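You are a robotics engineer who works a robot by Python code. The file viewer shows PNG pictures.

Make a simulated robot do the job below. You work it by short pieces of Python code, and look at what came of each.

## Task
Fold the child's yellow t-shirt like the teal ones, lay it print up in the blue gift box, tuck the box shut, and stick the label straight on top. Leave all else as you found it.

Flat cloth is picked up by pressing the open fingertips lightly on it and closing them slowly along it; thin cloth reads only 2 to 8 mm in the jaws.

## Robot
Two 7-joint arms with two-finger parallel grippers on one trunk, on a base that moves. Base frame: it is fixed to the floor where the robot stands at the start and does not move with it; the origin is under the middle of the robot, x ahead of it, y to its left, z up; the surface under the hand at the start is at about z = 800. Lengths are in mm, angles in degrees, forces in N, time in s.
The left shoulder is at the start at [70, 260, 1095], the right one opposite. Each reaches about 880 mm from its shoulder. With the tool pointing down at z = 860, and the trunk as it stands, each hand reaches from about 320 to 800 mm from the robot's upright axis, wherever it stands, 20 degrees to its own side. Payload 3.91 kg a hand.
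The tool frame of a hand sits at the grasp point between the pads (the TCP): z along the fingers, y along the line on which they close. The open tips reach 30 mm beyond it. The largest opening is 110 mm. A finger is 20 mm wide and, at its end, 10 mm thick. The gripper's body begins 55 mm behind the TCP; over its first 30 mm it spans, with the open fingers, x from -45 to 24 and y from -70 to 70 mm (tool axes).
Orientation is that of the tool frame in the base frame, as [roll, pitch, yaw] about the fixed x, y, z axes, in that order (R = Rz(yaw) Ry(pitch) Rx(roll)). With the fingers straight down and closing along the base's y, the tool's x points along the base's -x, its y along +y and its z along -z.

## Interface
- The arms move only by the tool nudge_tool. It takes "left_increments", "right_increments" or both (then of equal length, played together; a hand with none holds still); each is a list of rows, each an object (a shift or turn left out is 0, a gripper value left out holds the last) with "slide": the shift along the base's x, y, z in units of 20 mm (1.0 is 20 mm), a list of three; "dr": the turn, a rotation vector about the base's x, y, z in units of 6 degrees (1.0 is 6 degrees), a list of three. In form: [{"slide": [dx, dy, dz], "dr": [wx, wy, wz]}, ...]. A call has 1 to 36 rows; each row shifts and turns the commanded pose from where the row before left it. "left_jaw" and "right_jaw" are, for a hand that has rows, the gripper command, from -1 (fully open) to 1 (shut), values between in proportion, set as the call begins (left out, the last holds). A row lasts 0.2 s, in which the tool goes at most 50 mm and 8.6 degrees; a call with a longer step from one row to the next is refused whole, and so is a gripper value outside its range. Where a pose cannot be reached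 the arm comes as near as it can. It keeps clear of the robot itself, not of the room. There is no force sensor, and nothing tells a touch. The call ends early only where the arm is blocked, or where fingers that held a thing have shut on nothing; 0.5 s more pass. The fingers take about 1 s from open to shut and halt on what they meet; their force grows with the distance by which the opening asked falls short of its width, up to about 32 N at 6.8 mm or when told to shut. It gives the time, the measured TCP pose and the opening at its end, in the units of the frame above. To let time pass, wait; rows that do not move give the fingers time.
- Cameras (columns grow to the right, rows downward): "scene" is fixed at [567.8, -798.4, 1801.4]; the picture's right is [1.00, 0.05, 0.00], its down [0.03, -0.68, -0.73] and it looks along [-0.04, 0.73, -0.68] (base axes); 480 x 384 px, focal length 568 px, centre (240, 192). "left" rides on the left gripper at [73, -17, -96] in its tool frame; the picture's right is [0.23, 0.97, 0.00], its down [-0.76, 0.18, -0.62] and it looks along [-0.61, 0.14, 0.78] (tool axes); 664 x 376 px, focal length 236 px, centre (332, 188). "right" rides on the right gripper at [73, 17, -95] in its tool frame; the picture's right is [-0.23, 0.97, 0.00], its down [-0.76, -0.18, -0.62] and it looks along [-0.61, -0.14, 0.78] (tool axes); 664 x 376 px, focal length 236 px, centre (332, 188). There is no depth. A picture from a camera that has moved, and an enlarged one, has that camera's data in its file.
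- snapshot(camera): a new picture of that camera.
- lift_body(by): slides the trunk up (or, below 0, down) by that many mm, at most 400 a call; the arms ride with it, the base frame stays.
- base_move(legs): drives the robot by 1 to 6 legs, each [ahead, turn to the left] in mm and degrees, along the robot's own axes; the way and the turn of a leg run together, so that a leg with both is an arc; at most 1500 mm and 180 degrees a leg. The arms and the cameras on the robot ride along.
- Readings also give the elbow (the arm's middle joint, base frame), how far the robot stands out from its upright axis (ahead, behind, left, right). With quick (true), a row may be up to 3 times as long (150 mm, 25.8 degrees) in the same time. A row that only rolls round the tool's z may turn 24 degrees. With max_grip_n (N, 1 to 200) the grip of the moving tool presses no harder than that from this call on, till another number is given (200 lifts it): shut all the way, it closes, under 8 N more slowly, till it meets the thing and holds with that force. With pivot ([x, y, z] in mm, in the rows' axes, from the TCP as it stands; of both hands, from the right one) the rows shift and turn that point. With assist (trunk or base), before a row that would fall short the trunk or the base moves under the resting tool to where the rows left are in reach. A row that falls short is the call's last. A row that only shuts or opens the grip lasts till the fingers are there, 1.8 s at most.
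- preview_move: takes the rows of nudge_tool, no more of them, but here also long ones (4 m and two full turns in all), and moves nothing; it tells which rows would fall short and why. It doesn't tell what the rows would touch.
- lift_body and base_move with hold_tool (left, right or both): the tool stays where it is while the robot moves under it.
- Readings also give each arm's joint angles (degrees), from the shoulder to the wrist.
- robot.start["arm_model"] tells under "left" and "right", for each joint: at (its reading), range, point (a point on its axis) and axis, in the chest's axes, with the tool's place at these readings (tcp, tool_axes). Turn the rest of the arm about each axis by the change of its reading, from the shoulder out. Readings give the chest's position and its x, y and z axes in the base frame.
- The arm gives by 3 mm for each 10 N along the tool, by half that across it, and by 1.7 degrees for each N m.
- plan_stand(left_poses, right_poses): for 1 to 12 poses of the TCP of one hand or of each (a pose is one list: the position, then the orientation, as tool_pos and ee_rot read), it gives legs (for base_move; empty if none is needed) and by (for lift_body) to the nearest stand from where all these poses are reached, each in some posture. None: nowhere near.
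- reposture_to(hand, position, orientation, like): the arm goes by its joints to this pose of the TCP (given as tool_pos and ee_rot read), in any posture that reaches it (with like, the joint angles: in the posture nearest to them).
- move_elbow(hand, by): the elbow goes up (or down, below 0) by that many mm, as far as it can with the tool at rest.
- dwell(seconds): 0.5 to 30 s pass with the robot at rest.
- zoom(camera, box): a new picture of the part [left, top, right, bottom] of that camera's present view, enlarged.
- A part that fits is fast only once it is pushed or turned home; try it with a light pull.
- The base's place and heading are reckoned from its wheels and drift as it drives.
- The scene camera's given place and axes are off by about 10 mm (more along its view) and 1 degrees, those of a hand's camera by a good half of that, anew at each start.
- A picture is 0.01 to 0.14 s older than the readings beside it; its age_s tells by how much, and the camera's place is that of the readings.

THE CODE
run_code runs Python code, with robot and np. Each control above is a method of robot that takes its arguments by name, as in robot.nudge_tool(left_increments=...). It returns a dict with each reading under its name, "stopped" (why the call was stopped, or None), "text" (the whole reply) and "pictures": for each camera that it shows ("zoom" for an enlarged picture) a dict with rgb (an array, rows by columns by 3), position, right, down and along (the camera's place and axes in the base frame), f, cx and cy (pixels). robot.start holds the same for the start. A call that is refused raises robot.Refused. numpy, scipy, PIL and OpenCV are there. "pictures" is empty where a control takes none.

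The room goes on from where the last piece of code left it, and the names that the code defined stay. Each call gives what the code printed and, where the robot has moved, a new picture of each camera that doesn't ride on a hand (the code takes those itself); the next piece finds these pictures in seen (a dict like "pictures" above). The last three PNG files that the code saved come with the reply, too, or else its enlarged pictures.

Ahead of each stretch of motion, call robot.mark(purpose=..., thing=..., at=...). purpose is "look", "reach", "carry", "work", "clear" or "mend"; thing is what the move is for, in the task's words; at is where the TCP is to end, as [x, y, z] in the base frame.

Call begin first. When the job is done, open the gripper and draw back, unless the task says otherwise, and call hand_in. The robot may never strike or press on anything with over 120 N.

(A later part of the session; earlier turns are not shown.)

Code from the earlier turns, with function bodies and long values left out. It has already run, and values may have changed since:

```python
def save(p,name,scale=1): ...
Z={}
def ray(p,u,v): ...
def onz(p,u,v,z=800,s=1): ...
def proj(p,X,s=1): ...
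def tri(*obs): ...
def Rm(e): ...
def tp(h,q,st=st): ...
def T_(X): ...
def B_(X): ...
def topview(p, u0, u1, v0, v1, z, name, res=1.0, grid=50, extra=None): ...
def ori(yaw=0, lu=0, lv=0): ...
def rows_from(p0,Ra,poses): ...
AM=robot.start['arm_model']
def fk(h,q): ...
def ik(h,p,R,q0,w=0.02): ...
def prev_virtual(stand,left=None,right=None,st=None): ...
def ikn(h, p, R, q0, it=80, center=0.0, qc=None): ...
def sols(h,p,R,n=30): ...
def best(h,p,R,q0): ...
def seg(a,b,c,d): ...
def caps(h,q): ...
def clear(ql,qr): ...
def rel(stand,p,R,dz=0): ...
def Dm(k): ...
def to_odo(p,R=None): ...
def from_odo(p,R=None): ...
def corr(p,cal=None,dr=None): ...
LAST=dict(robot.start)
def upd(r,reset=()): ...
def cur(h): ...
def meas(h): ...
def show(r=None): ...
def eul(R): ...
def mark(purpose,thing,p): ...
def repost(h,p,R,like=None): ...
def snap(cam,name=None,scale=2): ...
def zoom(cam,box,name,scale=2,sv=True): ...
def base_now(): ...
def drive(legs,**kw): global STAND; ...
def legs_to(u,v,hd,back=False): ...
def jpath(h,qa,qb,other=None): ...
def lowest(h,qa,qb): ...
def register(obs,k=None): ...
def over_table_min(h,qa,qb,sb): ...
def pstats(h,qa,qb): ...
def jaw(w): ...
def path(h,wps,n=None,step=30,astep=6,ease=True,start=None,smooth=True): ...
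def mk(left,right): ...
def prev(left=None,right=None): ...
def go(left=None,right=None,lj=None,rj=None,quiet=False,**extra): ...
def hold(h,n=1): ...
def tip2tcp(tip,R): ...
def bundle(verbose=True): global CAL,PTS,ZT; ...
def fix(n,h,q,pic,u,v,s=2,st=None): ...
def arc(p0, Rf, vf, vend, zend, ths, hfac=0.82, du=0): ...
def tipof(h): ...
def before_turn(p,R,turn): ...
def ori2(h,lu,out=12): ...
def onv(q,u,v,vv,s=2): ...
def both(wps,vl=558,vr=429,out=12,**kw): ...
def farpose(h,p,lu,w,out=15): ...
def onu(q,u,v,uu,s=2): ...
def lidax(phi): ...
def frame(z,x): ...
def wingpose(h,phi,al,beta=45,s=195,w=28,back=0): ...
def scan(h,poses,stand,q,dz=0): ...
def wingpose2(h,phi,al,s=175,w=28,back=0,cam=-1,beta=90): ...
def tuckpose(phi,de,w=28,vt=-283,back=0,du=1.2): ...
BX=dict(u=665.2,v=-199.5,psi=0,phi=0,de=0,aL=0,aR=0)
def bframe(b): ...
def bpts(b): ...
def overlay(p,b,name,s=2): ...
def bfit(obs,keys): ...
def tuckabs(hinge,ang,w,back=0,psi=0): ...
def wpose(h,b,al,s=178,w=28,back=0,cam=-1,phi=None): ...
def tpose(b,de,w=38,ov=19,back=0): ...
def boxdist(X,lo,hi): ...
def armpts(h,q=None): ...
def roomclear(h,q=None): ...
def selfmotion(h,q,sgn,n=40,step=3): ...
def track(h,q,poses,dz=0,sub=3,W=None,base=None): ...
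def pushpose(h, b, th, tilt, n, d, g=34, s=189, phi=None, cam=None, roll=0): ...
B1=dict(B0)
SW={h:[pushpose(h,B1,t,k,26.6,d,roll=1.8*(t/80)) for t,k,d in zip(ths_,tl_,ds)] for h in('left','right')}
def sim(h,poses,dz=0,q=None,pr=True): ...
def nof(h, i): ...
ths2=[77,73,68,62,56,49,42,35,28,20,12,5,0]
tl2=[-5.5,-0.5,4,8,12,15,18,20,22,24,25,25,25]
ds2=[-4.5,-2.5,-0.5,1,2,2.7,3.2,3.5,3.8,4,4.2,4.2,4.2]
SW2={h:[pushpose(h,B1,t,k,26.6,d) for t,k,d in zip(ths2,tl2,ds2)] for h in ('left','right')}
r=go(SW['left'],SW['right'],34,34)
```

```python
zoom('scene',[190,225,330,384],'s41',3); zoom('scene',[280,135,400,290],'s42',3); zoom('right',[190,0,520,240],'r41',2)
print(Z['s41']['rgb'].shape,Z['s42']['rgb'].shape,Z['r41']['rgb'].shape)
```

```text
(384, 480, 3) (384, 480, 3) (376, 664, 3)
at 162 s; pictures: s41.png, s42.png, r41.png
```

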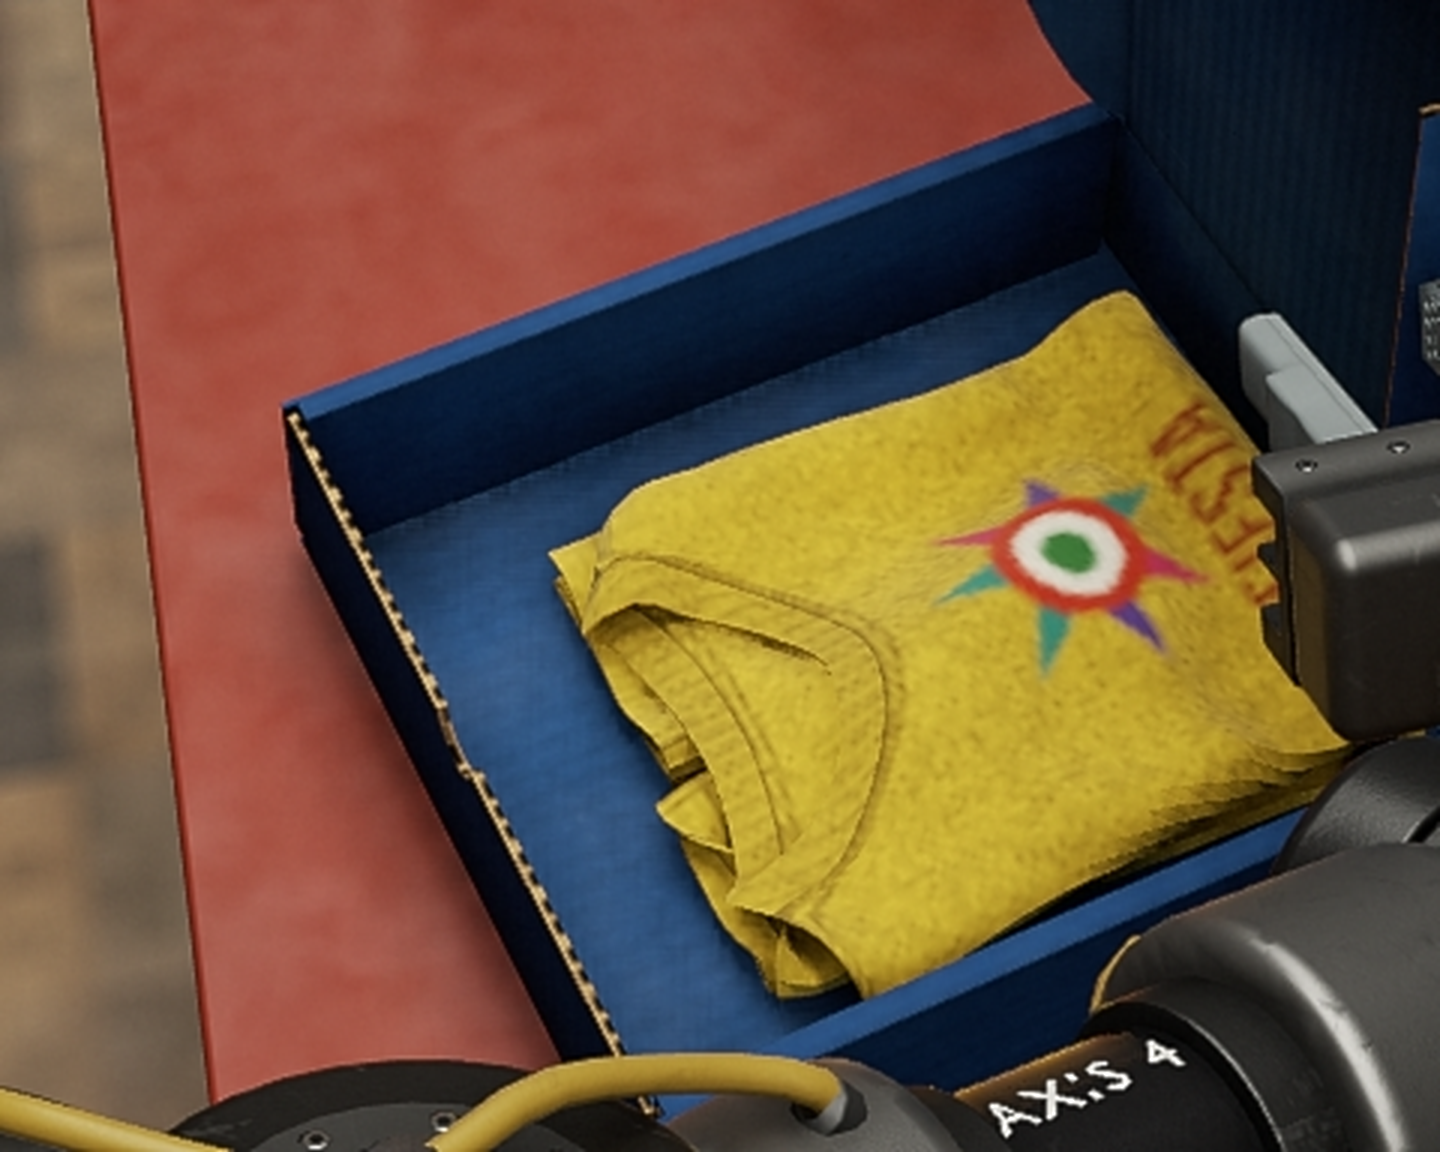

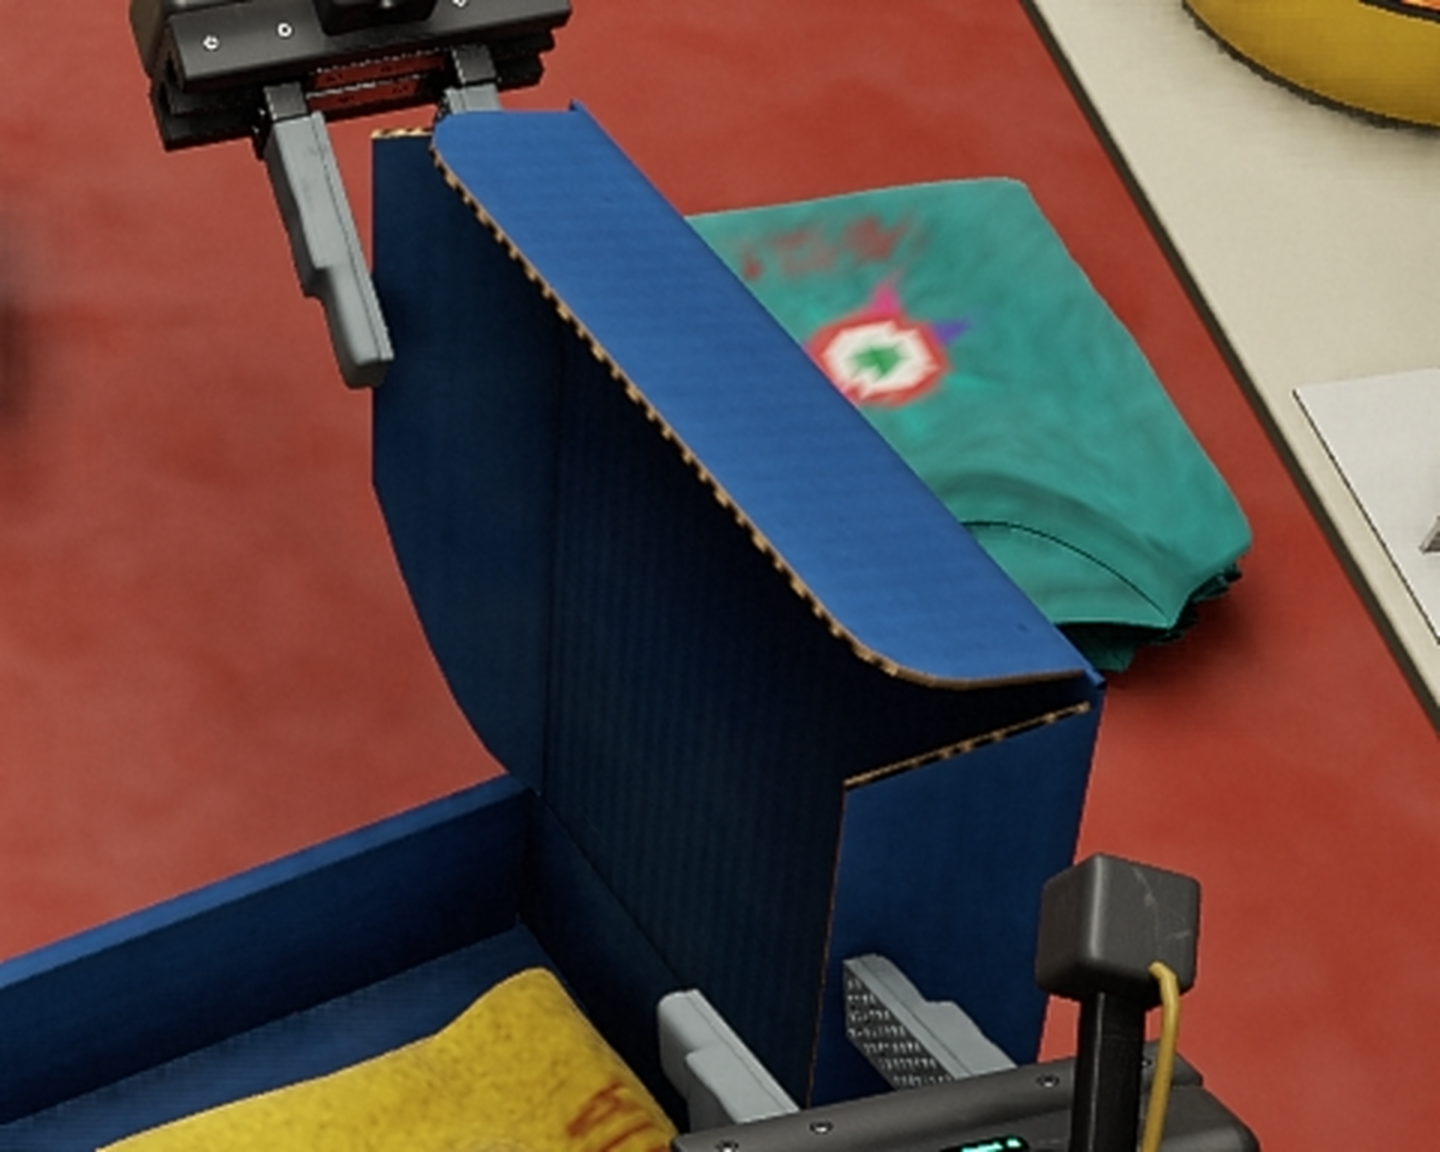

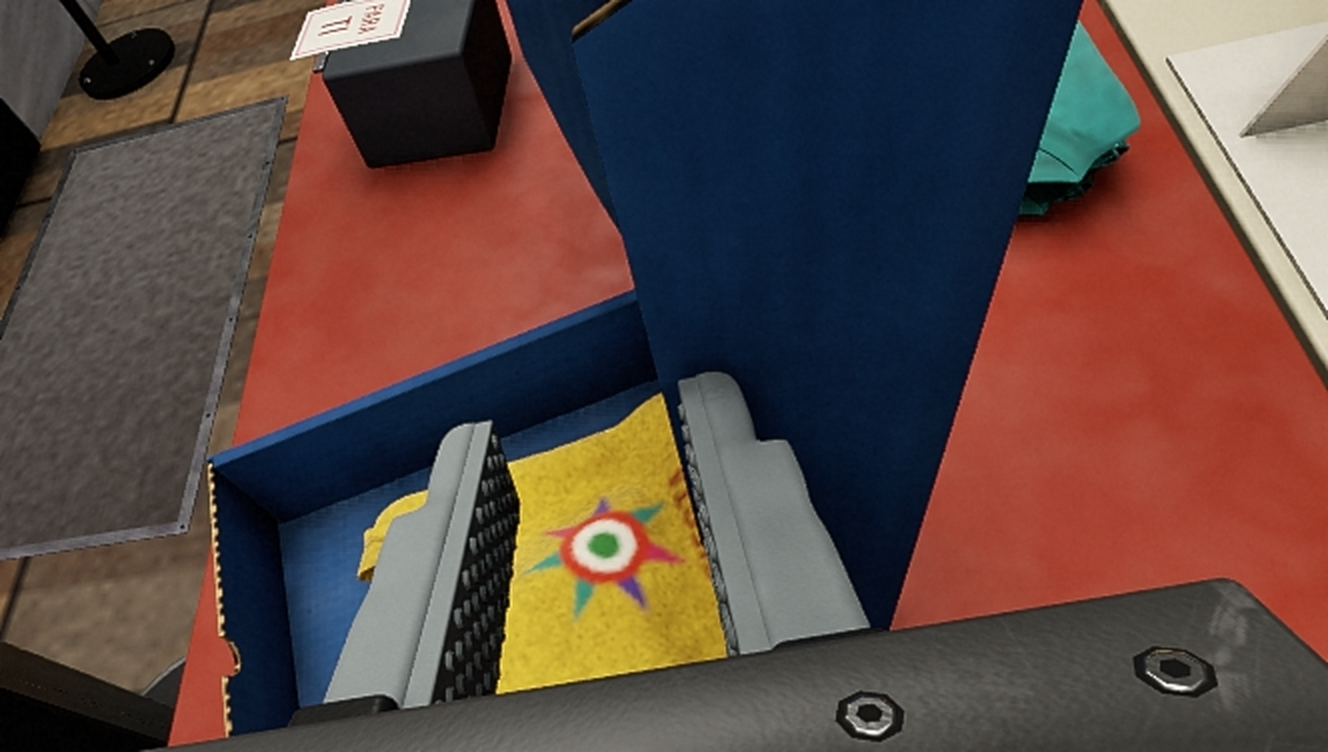

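```python
a,b_,c_=Z['s41'],Z['s42'],Z['r41']
obs=[('ftL',a,283,405,3),('fbL',a,296,530,3),(('ftL','ftR'),a,645,1108,3),(('ftL','btL'),a,1090,103,3),
('lidL',b_,576,101,3),('lidR',b_,1103,682,3),('w7L',b_,373,133,3),('w6L',b_,374,484,3),('w7R',b_,846,787,3),('w8R',b_,1089,707,3),
('ftL',c_,208,460,2),('w7R',c_,574,38,2),(('hR','lidR'),c_,1020,212,2),(('hR','lidR'),c_,900,600,2),(('w6R','w7R'),c_,640,300,2),(('tk3L','tk3R'),b_,660,430,3)]
BX['psi']=17
bfit(obs,['u','v','psi','phi','aL','aR','de'])
overlay(Z['s40'],BX,'ov1',2);overlay(Z['r40'],BX,'ov2',2);overlay(Z['l40'],BX,'ov3',2)
def fingc(h,b,g=None,pose=None):
    p,Rr=pose or meas(h);g=LAST[h+'_finger_gap'] if g is None else g
    o,R,es,en,ev=bframe(b);sg=1 if h=='left' else -1
    for sy in (1,-1):
        for sx in (1,-1):
            for t in (0,10):
                c=p+Rr@[sx*10,sy*(g/2+t),30];d=c-o
                print(h,'y',sy,'x',sx,'t',t,'s %.1f n %.1f d %.1f'%(d@es,d@en,112-sg*d@ev),'z %.0f'%c[2])
fingc('left',BX);fingc('right',BX)
```

```text
{'u': 690.6, 'v': -205.3, 'psi': 14.8, 'phi': 2.6, 'de': 71.8, 'aL': 49.3, 'aR': 113.8} res [-0.2 -2.6  0.8  1.   1.2 -0.2  2.2  0.1 -0.4 -0.2 -1.   4.7 -1.7 -5.2 -1.5 -1.8  2.4 -0.3  0.5  1.9  0.4  2.6 -0.1  0.3 -0.2  0. ]
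left y 1 x 1 t 0 s 165.0 n 10.2 d -20.7 z 1030
left y 1 x 1 t 10 s 164.5 n 0.4 d -18.9 z 1030
left y 1 x -1 t 0 s 183.1 n 10.8 d -12.2 z 1048
left y 1 x -1 t 10 s 182.7 n 1.0 d -10.5 z 1048
left y -1 x 1 t 0 s 166.7 n 43.7 d -26.6 z 1030
left y -1 x 1 t 10 s 167.2 n 53.5 d -28.3 z 1030
left y -1 x -1 t 0 s 184.8 n 44.3 d -18.1 z 1048
left y -1 x -1 t 10 s 185.3 n 54.1 d -19.9 z 1048
right y 1 x 1 t 0 s 183.4 n 49.6 d 17.7 z 1046
right y 1 x 1 t 10 s 182.8 n 39.8 d 15.8 z 1046
right y 1 x -1 t 0 s 165.3 n 52.1 d 9.4 z 1028
right y 1 x -1 t 10 s 164.8 n 42.3 d 7.5 z 1028
right y -1 x 1 t 0 s 185.1 n 83.1 d 24.3 z 1047
right y -1 x 1 t 10 s 185.7 n 92.9 d 26.2 z 1047
right y -1 x -1 t 0 s 167.1 n 85.7 d 16.0 z 1029
right y -1 x -1 t 10 s 167.6 n 95.5 d 17.9 z 1029
at 162 s; pictures: ov1.png, ov2.png, ov3.png
```

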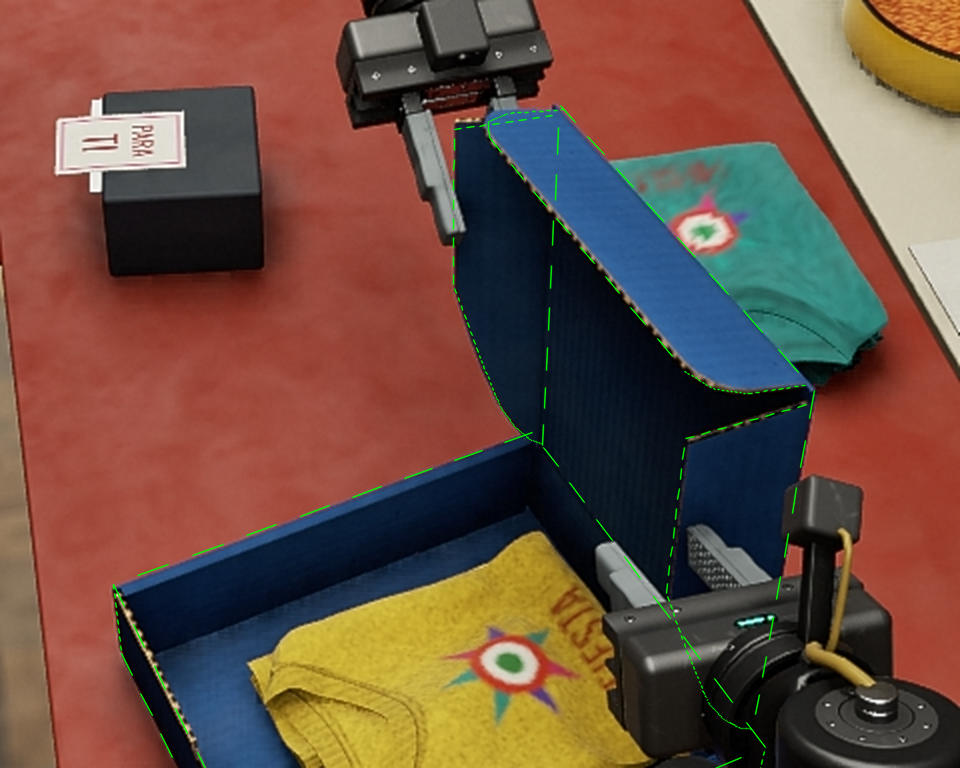

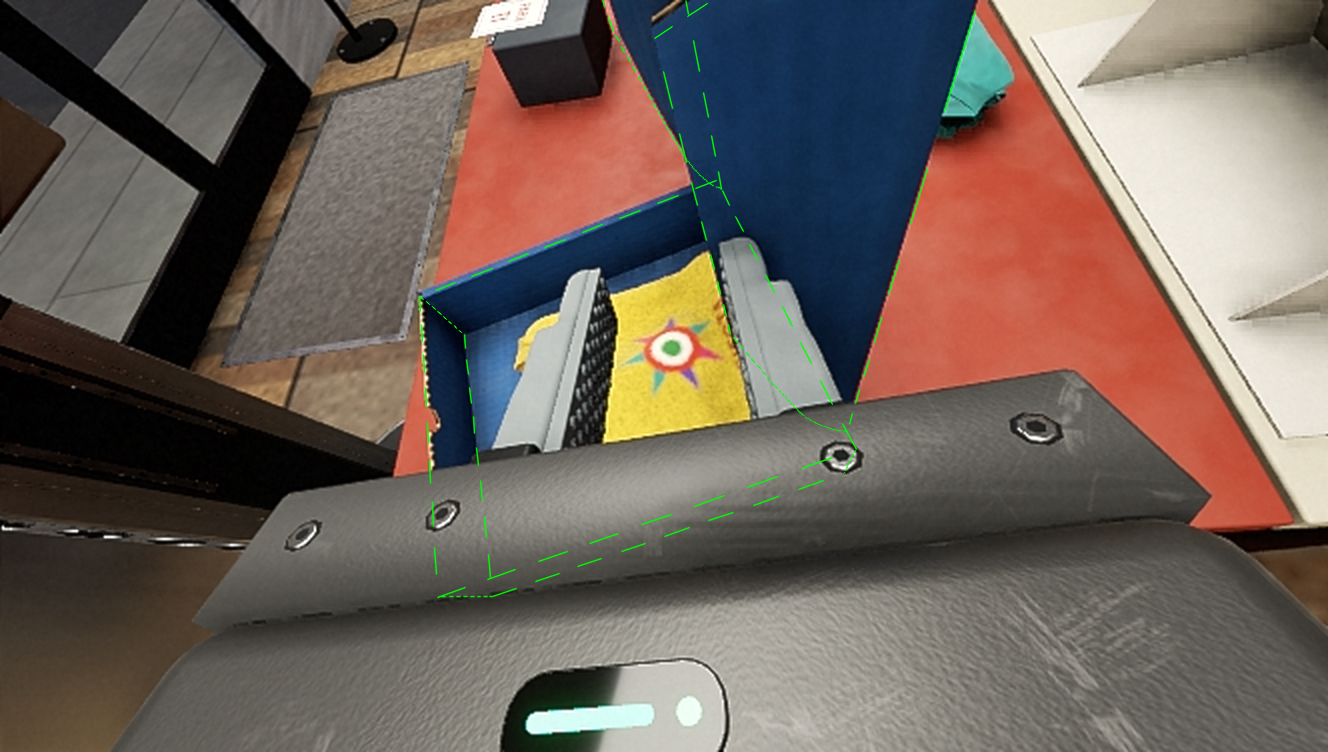

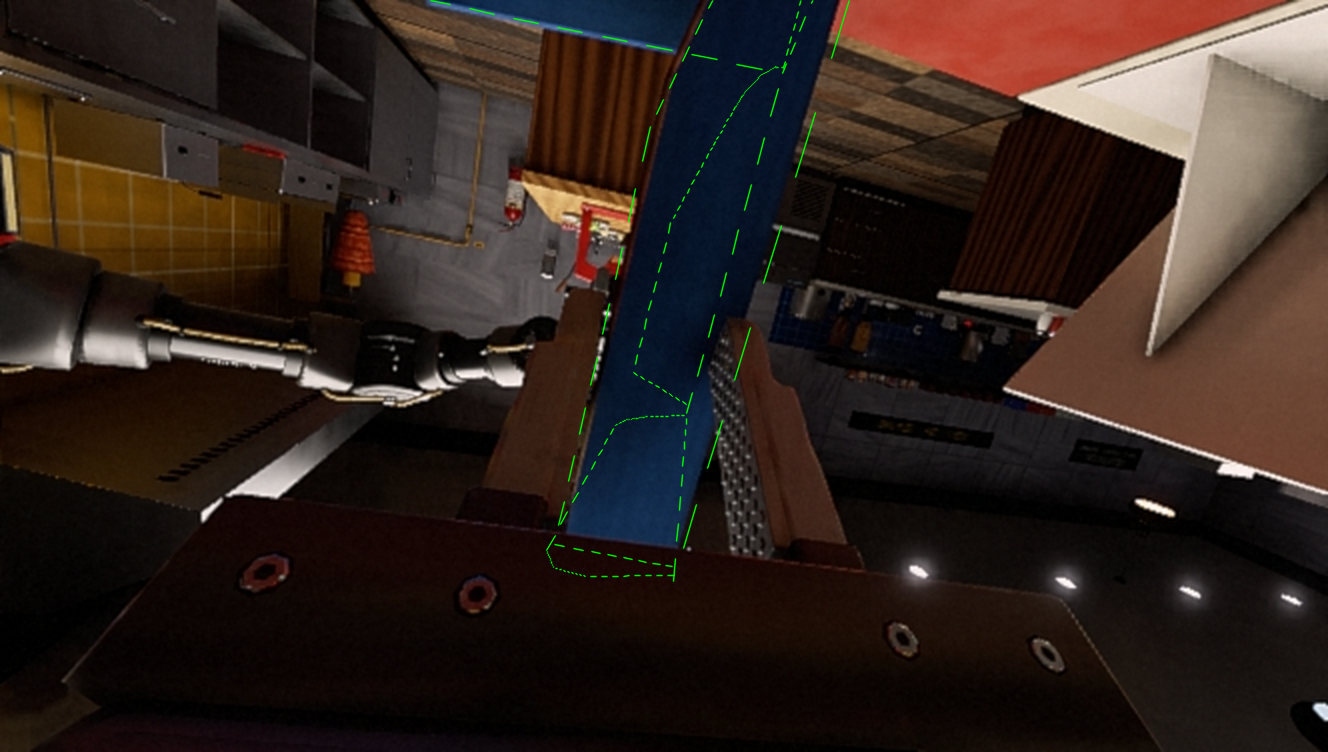

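```python
print(LAST['stands out'])
for h in ('left','right'):
    print([j['range'] for j in (AM[h]['joints'] if isinstance(AM[h],dict) and 'joints' in AM[h] else [])] or AM[h])
pp,RR,pts,axs=fk('right',np.array(LAST['right_joint angles']));print(np.round(pts),np.round(pp),np.linalg.norm(pts[5]-pp),np.linalg.norm(pts[3]-pts[1]),np.linalg.norm(pts[5]-pts[3]))
def vpose(h,b,n,d,s=205,k=20,th=0,phi=None,g=38):
    # tool in the lid's frame; the FRONT finger's pad-tip middle sits at (s,n,d); the rear pad is g behind it
    b=dict(b)
    if phi is not None: b['phi']=phi
    o,R,es,en,ev=bframe(b);sg=1 if h=='left' else -1;cam=-1 if h=='left' else 1
    t=np.radians(th);k=np.radians(k);inw=-sg*ev
    zh=inw*np.cos(t)-en*np.sin(t);yi=en*np.cos(t)+inw*np.sin(t)
    z=zh*np.cos(k)-es*np.sin(k);xu=zh*np.sin(k)+es*np.cos(k)
    c=o+s*es+n*en+sg*(112-d)*ev
    return c-yi*g/2-z*30,frame(z,cam*xu)
q0={h:np.array(LAST[h+'_joint angles']) for h in ('left','right')}
BORG=dict(BX,u=665.2,v=-199.5,psi=0)
def bmix(a,b,t,**kw):
    o={k:a[k]+(b[k]-a[k])*t for k in a};o.update(kw);return o
def chk(h,poses,q=None,every=1):
    q=q0[h] if q is None else q
    qs=track(h,q,poses);b=base_now();cz=LAST['chest position'][2]-1094.6
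    for i,(qq,(p,R)) in enumerate(zip(qs,poses)):
        if i%every and i<len(qs)-1: continue
        pt,Rt=rel(b,p,R,cz);e=np.linalg.norm(fk(h,qq)[0]-pt);rc=roomclear(h,qq)
        print(h[0],i,np.round(p).astype(int).tolist(),np.round(qq).astype(int).tolist(),'err %.0f'%e,{k:min(v) for k,v in rc.items()})
    return qs
for k,th in ((25,0),(25,10),(10,0),(40,0)):
    print('k',k,'th',th)
    w=[vpose('right',BX,28,-40,k=k,th=th),vpose('right',BX,28,30,k=k,th=th),vpose('right',BX,8,30,k=k,g=10)]+[vpose('right',bmix(BX,BORG,min(1,f/40)),8,30,k=k,g=10,phi=f) for f in (10,20,30,40,50,60,68)]
    chk('right',w)
```

```text
[720.0, 280.0, 550.0, 520.0]
{'at': [-3.42, 125.27, 3.7, 128.31, -66.03, 26.62, 136.34], 'range': [[-66.0, 170.0], [-23.0, 147.0], [-147.0, 147.0], [2.0, 144.0], [-84.0, 84.0], [-115.0, 115.0], [-172.0, 172.0]], 'point': [[69.9, 187.5, 0.1], [69.9, 259.9, 0.2], [73.8, 352.5, 65.6], [113.9, 567.6, 218.1], [310.9, 462.5, 147.8], [336.1, 486.5, 78.5], [336.1, 486.5, 23.5]], 'axis': [[0.0, -1.0, -0.0003], [0.9982, 0.0, -0.0596], [-0.0344, -0.8163, -0.5766], [0.0159, 0.5765, -0.817], [-0.6464, -0.6174, -0.4482], [-0.6906, 0.7233, -0.0003], [-0.0003, 0.0001, 1.0]], 'slides': [False, False, False, False, False, False, False], 'tcp': [336.2, 486.5, -111.5], 'tool_axes': [[-1.0, -0.0002, -0.0003], [-0.0002, 1.0, -0.0001], [0.0003, -0.0001, -1.0]]}
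{'at': [133.05, -12.86, -129.14, 99.37, -34.7, 34.27, -155.54], 'range': [[-66.0, 170.0], [-23.0, 147.0], [-147.0, 147.0], [2.0, 144.0], [-84.0, 84.0], [-115.0, 115.0], [-172.0, 172.0]], 'point': [[69.9, -188.1, 0.0], [69.9, -260.4, 0.0], [150.7, -235.2, 75.6], [348.9, -152.8, 234.0], [415.1, 22.6, 93.7], [454.8, 40.7, 29.6], [454.7, 40.7, -25.4]], 'axis': [[0.0, -1.0, -0.0003], [0.6828, 0.0002, -0.7306], [0.7123, 0.2224, 0.6657], [-0.6322, 0.6152, 0.4709], [0.7524, 0.3425, 0.5626], [-0.4145, 0.91, 0.0003], [-0.0006, 0.0001, -1.0]], 'slides': [False, False, False, False, False, False, False], 'tcp': [454.6, 40.7, -160.4], 'tool_axes': [[-1.0, -0.0006, 0.0006], [-0.0006, 1.0, 0.0001], [-0.0006, 0.0001, -1.0]]}
[[  70. -188.    0.]
 [  70. -260.   -0.]
 [ 164. -320.   21.]
 [ 402. -435.   56.]
 [ 610. -352.  -12.]
 [ 674. -313.  -33.]
 [ 671. -264.  -56.]] [ 662. -142. -113.] 190.00010517064567 379.7037396701105 310.97142444114604
k 25 th 0
r 0 [718, -383, 1083] [70, -35, -112, -104, -6, 166, -108] err 334 {'table': 187, 'disp': 348}
r 1 [700, -316, 1083] [91, 5, -116, 7, 0, 100, -100] err 1 {'table': 262, 'disp': 549}
r 2 [706, -314, 1083] [91, 4, -116, 7, 0, 100, -100] err 7 {'table': 262, 'disp': 548}
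r 3 [665, -319, 1079] [83, -12, -114, -36, 2, 118, -103] err 0 {'table': 239, 'disp': 487}
r 4 [615, -321, 1069] [78, -22, -111, -61, 6, 125, -110] err 0 {'table': 215, 'disp': 422}
r 5 [567, -317, 1053] [74, -29, -107, -79, 10, 128, -119] err 0 {'table': 205, 'disp': 379}
r 6 [523, -309, 1030] [72, -36, -100, -94, 12, 128, -132] err 0 {'table': 196, 'disp': 349}
r 7 [497, -309, 1003] [70, -39, -92, -99, 12, 128, -150] err 0 {'table': 159, 'disp': 341}
r 8 [475, -309, 972] [69, -40, -83, -102, 11, 128, -169] err 0 {'table': 119, 'disp': 338}
r 9 [462, -309, 944] [68, -39, -76, -102, 10, 127, -184] err 0 {'table': 85, 'disp': 339}
k 25 th 10
r 0 [714, -387, 1082] [95, 20, -117, 28, 6, 85, -93] err 0 {'table': 269, 'disp': 615}
r 1 [696, -320, 1082] [99, 21, -119, 46, 6, 70, -91] err 0 {'table': 261, 'disp': 550}
r 2 [706, -314, 1083] [93, 8, -116, 17, 1, 95, -99] err 7 {'table': 262, 'disp': 548}
r 3 [665, -319, 1079] [101, 25, -120, 57, 4, 67, -102] err 0 {'table': 258, 'disp': 542}
r 4 [615, -321, 1069] [107, 35, -125, 82, 7, 45, -110] err 0 {'table': 246, 'disp': 530}
r 5 [567, -317, 1053] [110, 41, -129, 100, 9, 26, -121] err 0 {'table': 227, 'disp': 516}
r 6 [523, -309, 1030] [109, 45, -132, 114, 12, 9, -135] err 0 {'table': 196, 'disp': 499}
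r 7 [497, -309, 1003] [104, 47, -134, 120, 18, 1, -151] err 0 {'table': 159, 'disp': 490}
r 8 [475, -309, 972] [96, 48, -135, 123, 25, -3, -169] err 0 {'table': 119, 'disp': 481}
r 9 [462, -309, 944] [89, 48, -135, 123, 32, -3, -183] err 0 {'table': 85, 'disp': 476}
k 10 th 0
r 0 [719, -386, 1075] [71, 25, -85, 28, 40, 94, -63] err 84 {'table': 198, 'disp': 619}
r 1 [701, -318, 1075] [81, -19, -101, -50, -1, 134, -102] err 102 {'table': 238, 'disp': 445}
r 2 [707, -316, 1075] [87, 10, -102, 17, 0, 97, -100] err 17 {'table': 238, 'disp': 543}
r 3 [667, -321, 1072] [89, 26, -103, 49, 4, 75, -105] err 0 {'table': 234, 'disp': 540}
r 4 [618, -323, 1062] [92, 37, -108, 74, 8, 56, -113] err 0 {'table': 223, 'disp': 529}
r 5 [571, -319, 1046] [93, 43, -113, 91, 11, 41, -125] err 0 {'table': 206, 'disp': 516}
r 6 [528, -311, 1025] [93, 48, -117, 105, 14, 27, -139] err 0 {'table': 176, 'disp': 501}
r 7 [502, -311, 998] [90, 49, -120, 109, 17, 23, -153] err 0 {'table': 143, 'disp': 493}
r 8 [482, -311, 968] [86, 49, -122, 111, 21, 21, -168] err 0 {'table': 107, 'disp': 487}
r 9 [469, -311, 941] [82, 49, -124, 111, 25, 21, -179] err 0 {'table': 76, 'disp': 482}
k 40 th 0
r 0 [717, -379, 1089] [96, 8, -131, 8, 0, 102, -102] err 13 {'table': 288, 'disp': 604}
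r 1 [699, -312, 1089] [92, -3, -130, -7, -2, 106, -100] err 0 {'table': 284, 'disp': 546}
r 2 [705, -310, 1089] [94, -1, -130, 1, -1, 101, -99] err 0 {'table': 284, 'disp': 546}
r 3 [663, -315, 1086] [82, -14, -131, -41, -1, 118, -103] err 0 {'table': 228, 'disp': 474}
r 4 [613, -317, 1075] [74, -23, -131, -67, 1, 123, -107] err 0 {'table': 185, 'disp': 410}
r 5 [564, -313, 1058] [67, -30, -129, -86, 4, 123, -114] err 0 {'table': 159, 'disp': 363}
r 6 [519, -304, 1035] [61, -38, -125, -101, 7, 120, -124] err 0 {'table': 155, 'disp': 328}
r 7 [491, -304, 1007] [59, -44, -115, -108, 5, 117, -144] err 0 {'table': 172, 'disp': 316}
r 8 [469, -304, 975] [59, -47, -102, -112, -2, 114, -170] err 0 {'table': 130, 'disp': 313}
r 9 [456, -304, 947] [61, -48, -91, -112, -10, 114, -194] err 0 {'table': 93, 'disp': 316}
at 162 s; pictures: none, as the robot has not moved
```

```python
o,R,es,en,ev=bframe(BX);p0,Rr=cur('right')
A=(p0-ev*45+es*10,Rr)
Bp=(p0-ev*70+es*20-en*8,Rr)
E=vpose('right',BX,26,-47,s=205,k=25,th=12,g=40)
PR=path('right',[A,Bp,E],step=20)
for pp_ in PR:
    p,Rq=pp_;c=[p+Rq@[sx*10,sy*20,30]-o for sy in (1,-1) for sx in (1,)]
    print(np.round(p),[('n %.0f d %.0f'%(x@en,112+x@ev)) for x in c])
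chk('right',PR,every=3);print(prev(None,PR))
```

```text
[ 645. -353. 1052.] ['n 48 d 8', 'n 87 d 15']
[ 649. -368. 1056.] ['n 48 d -7', 'n 87 d -0']
[ 654. -383. 1060.] ['n 47 d -24', 'n 86 d -16']
[ 662. -401. 1067.] ['n 43 d -43', 'n 83 d -36']
[ 673. -407. 1073.] ['n 33 d -51', 'n 73 d -44']
[ 688. -405. 1077.] ['n 19 d -54', 'n 58 d -46']
[ 703. -401. 1080.] ['n 2 d -54', 'n 41 d -46']
[ 718. -394. 1082.] ['n -14 d -51', 'n 25 d -43']
r 0 [645, -353, 1052] [102, 32, -123, 65, 5, 62, -93] err 0 {'table': 234, 'disp': 559}
r 3 [662, -401, 1067] [101, 32, -123, 56, 6, 71, -94] err 0 {'table': 258, 'disp': 612}
r 6 [703, -401, 1080] [97, 25, -119, 39, 5, 80, -93] err 0 {'table': 271, 'disp': 624}
r 7 [718, -394, 1082] [95, 21, -117, 29, 5, 84, -93] err 0 {'table': 271, 'disp': 622}
preview: every row is in reach
True
at 162 s; pictures: scene
```

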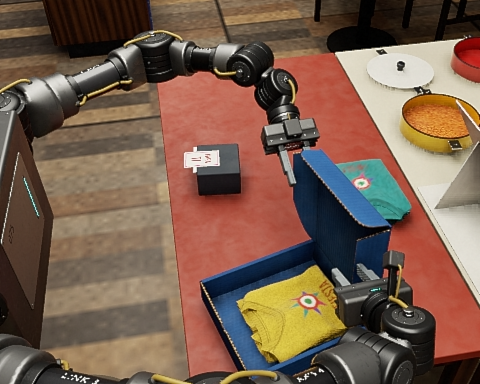

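```python
mark('mend','box lid right wing',E[0])
r=go(None,PR,None,40)
zoom('scene',[190,225,330,384],'s43',2); zoom('scene',[280,135,420,310],'s44',3); snap('right','r43',2); snap('left','l43',2)
```

```text
left at [ 621.1  -64.1 1051.3] err [-0.7 -0.9  0.9] ang 0.3 gap 33.6 q [87, 39, -80, 79, -43, 38, 62]
right at [ 718.2 -394.9 1082.3] err [ 0.3 -0.5 -0.1] ang 0.3 gap 40.3 q [96, 21, -117, 30, 5, 83, -93]
base [ -19.6 -199.6] -0.1 chest z 1163.5 t 164.2
at 164 s; pictures: scene, s44.png, r43.png, l43.png
```

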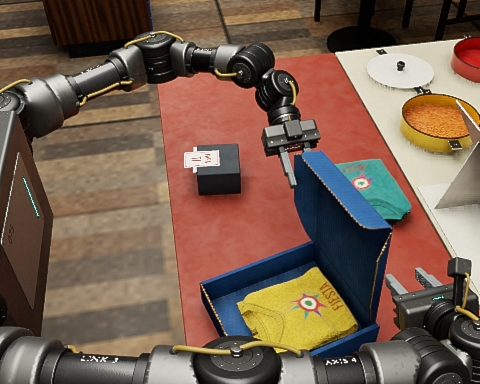

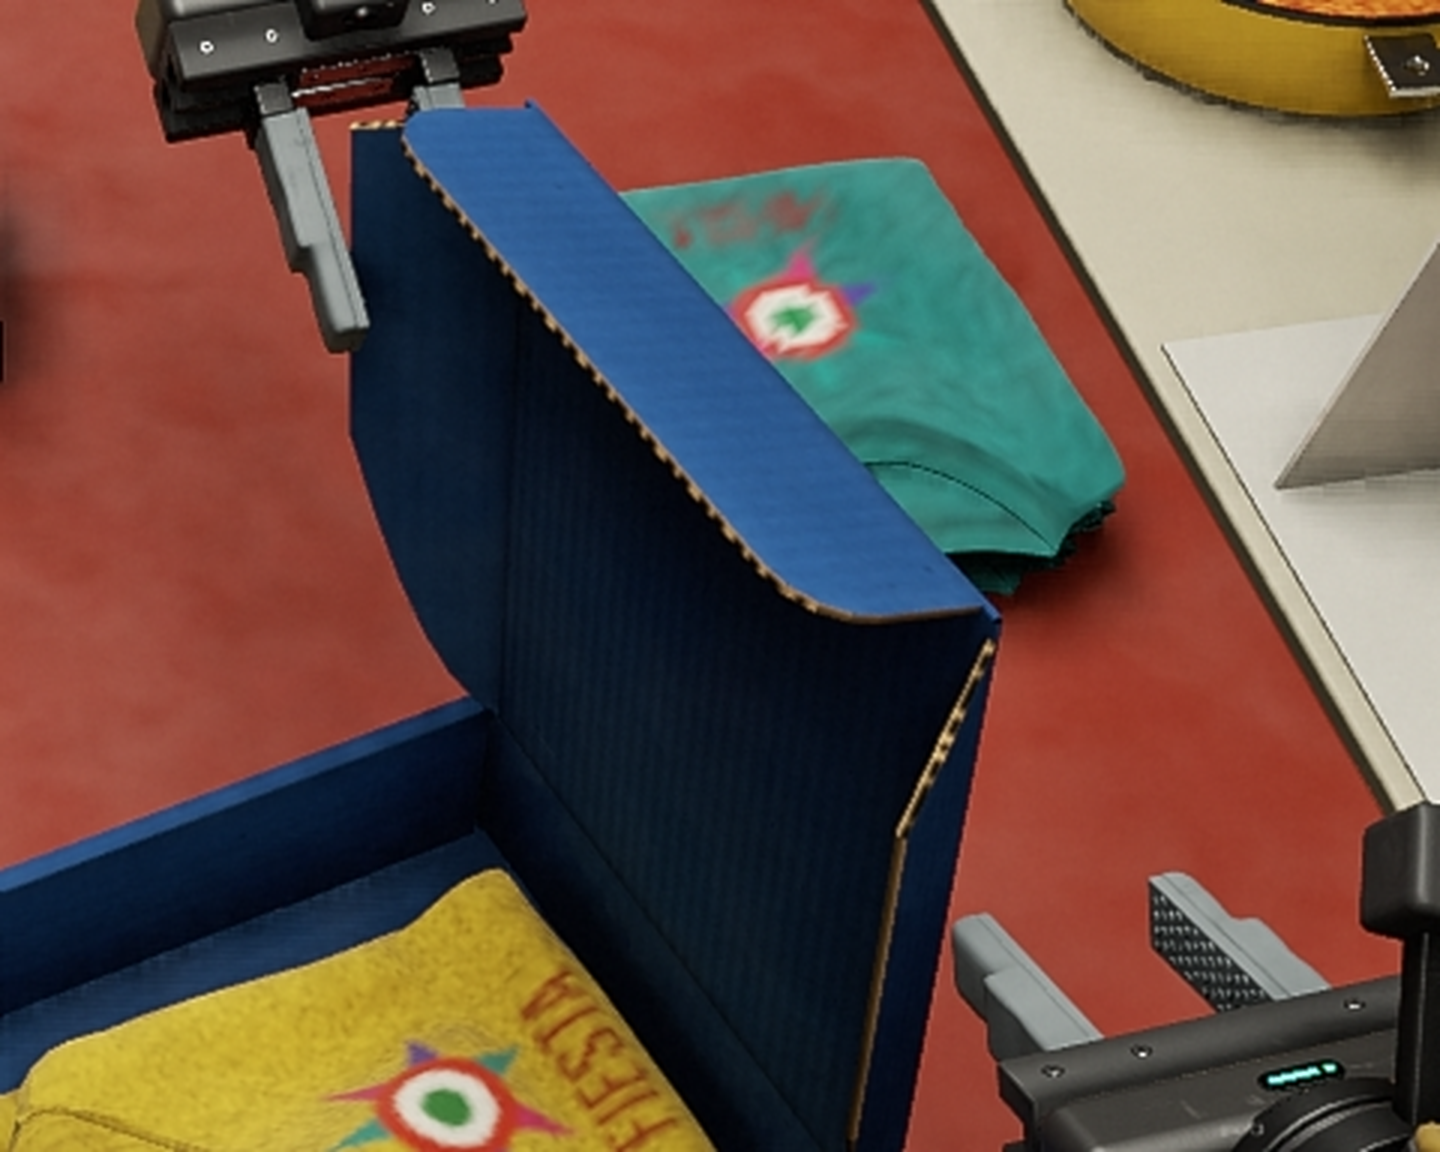

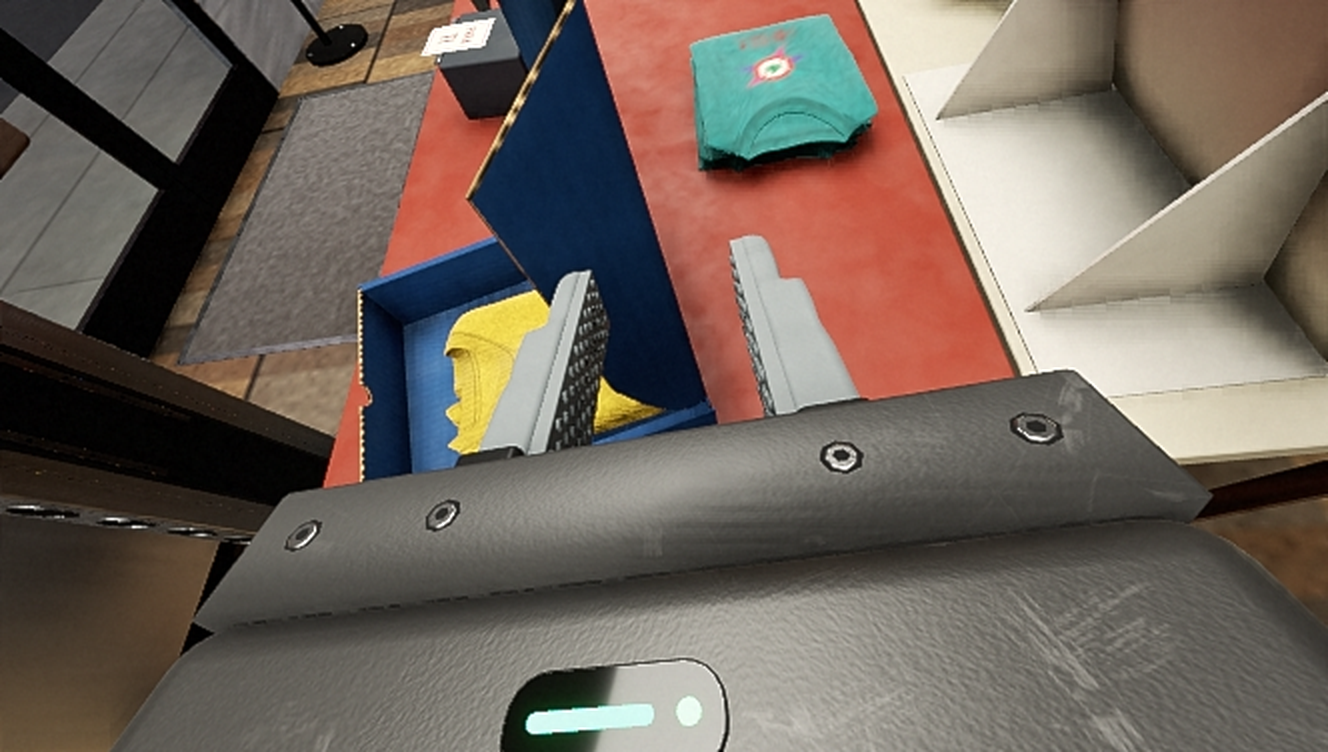

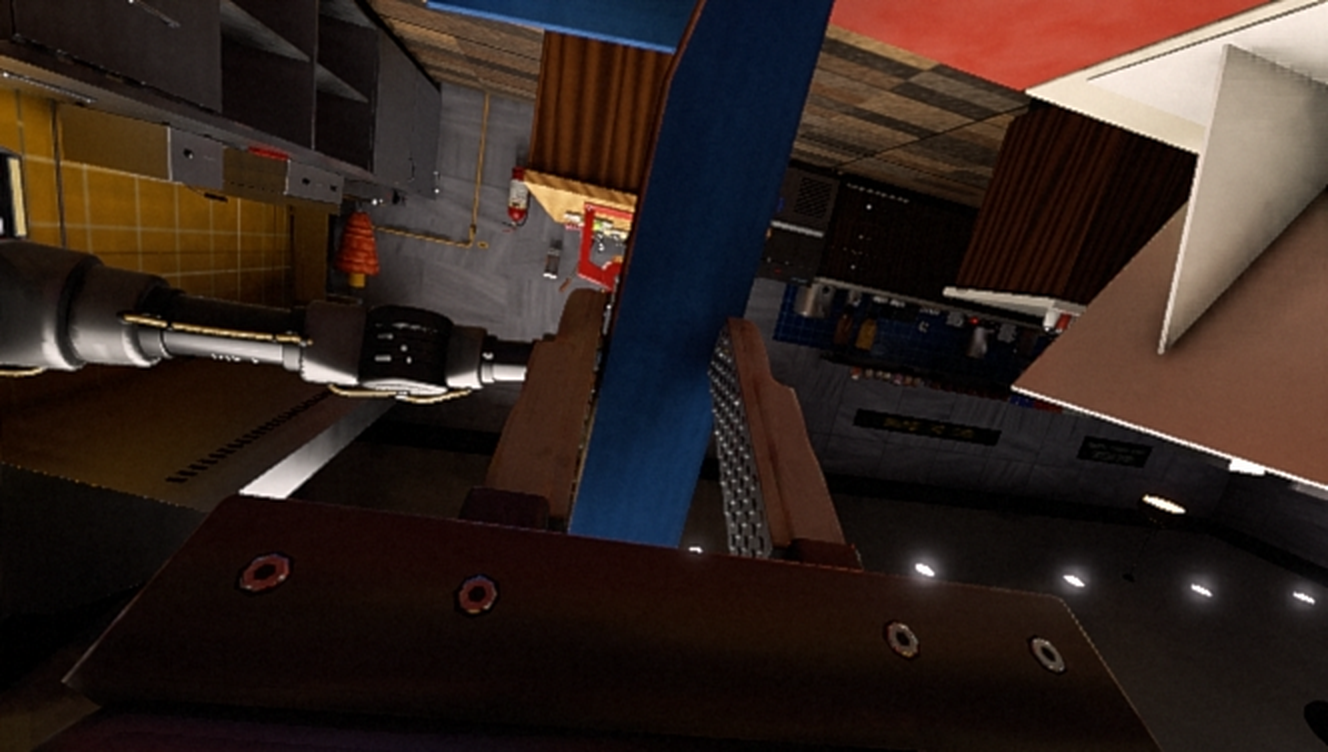

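```python
b_,c_,l_=Z['s44'],Z['r43'],Z['l43']
obs=[('lidL',b_,531,102,3),('lidR',b_,1000,623,3),('w7L',b_,350,126,3),('w6L',b_,352,434,3),('w7R',b_,901,833,3),('w8R',b_,992,642,3),(('ftL','btL'),b_,465,697,3),(('ftL','btL'),b_,0,880,3),
(('hR','lidR'),b_,915,1100,3),
('ftL',c_,358,287,2),('w7R',c_,469,197,2),(('hR','lidR'),c_,600,60,2),(('hR','lidR'),c_,700,375,2),(('w6R','w7R'),c_,540,292,2),(('ftL','ftR'),c_,361,460,2),(('w7R','w8R'),c_,560,20,2),
(('hL','lidL'),l_,685,540,2),(('hL','lidL'),l_,800,110,2),(('w6L','w7L'),l_,600,360,2),('w6L',l_,666,90,2)]
bfit(obs[:-1],['u','v','psi','phi','aL','aR'])
overlay(Z['s44'],BX,'ov1',2);overlay(Z['r43'],BX,'ov2',2);overlay(Z['l43'],BX,'ov3',2)
fingc('left',BX);fingc('right',BX)
```

```text
{'u': 690.5, 'v': -209.7, 'psi': 15.2, 'phi': 2.5, 'de': 71.8, 'aL': 46.7, 'aR': 59.9} res [ 1.8 -0.7  0.5 -2.1 -0.8  3.7 -2.2 -5.2 -1.8  1.   2.2 -1.4 -0.4 -3.5 -1.   0.9  3.5  0.   4.2  0.2  0.1 -2.4  0.4  3.3  0.1 -2.9  0.9]
left y 1 x 1 t 0 s 164.7 n 9.2 d -21.0 z 1030
left y 1 x 1 t 10 s 164.3 n -0.6 d -19.1 z 1030
left y 1 x -1 t 0 s 182.8 n 10.1 d -12.7 z 1048
left y 1 x -1 t 10 s 182.4 n 0.3 d -10.8 z 1048
left y -1 x 1 t 0 s 165.9 n 42.2 d -27.2 z 1029
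left y -1 x 1 t 10 s 166.3 n 52.1 d -29.0 z 1029
left y -1 x -1 t 0 s 184.1 n 43.1 d -18.9 z 1048
left y -1 x -1 t 10 s 184.5 n 52.9 d -20.7 z 1048
right y 1 x 1 t 0 s 213.9 n -14.0 d -47.6 z 1080
right y 1 x 1 t 10 s 213.8 n -23.8 d -49.8 z 1080
right y 1 x -1 t 0 s 195.7 n -12.2 d -55.9 z 1062
right y 1 x -1 t 10 s 195.7 n -21.9 d -58.0 z 1062
right y -1 x 1 t 0 s 214.0 n 25.3 d -39.0 z 1078
right y -1 x 1 t 10 s 214.0 n 35.1 d -36.8 z 1078
right y -1 x -1 t 0 s 195.8 n 27.2 d -47.2 z 1060
right y -1 x -1 t 10 s 195.9 n 37.0 d -45.1 z 1060
at 164 s; pictures: ov1.png, ov2.png, ov3.png
```

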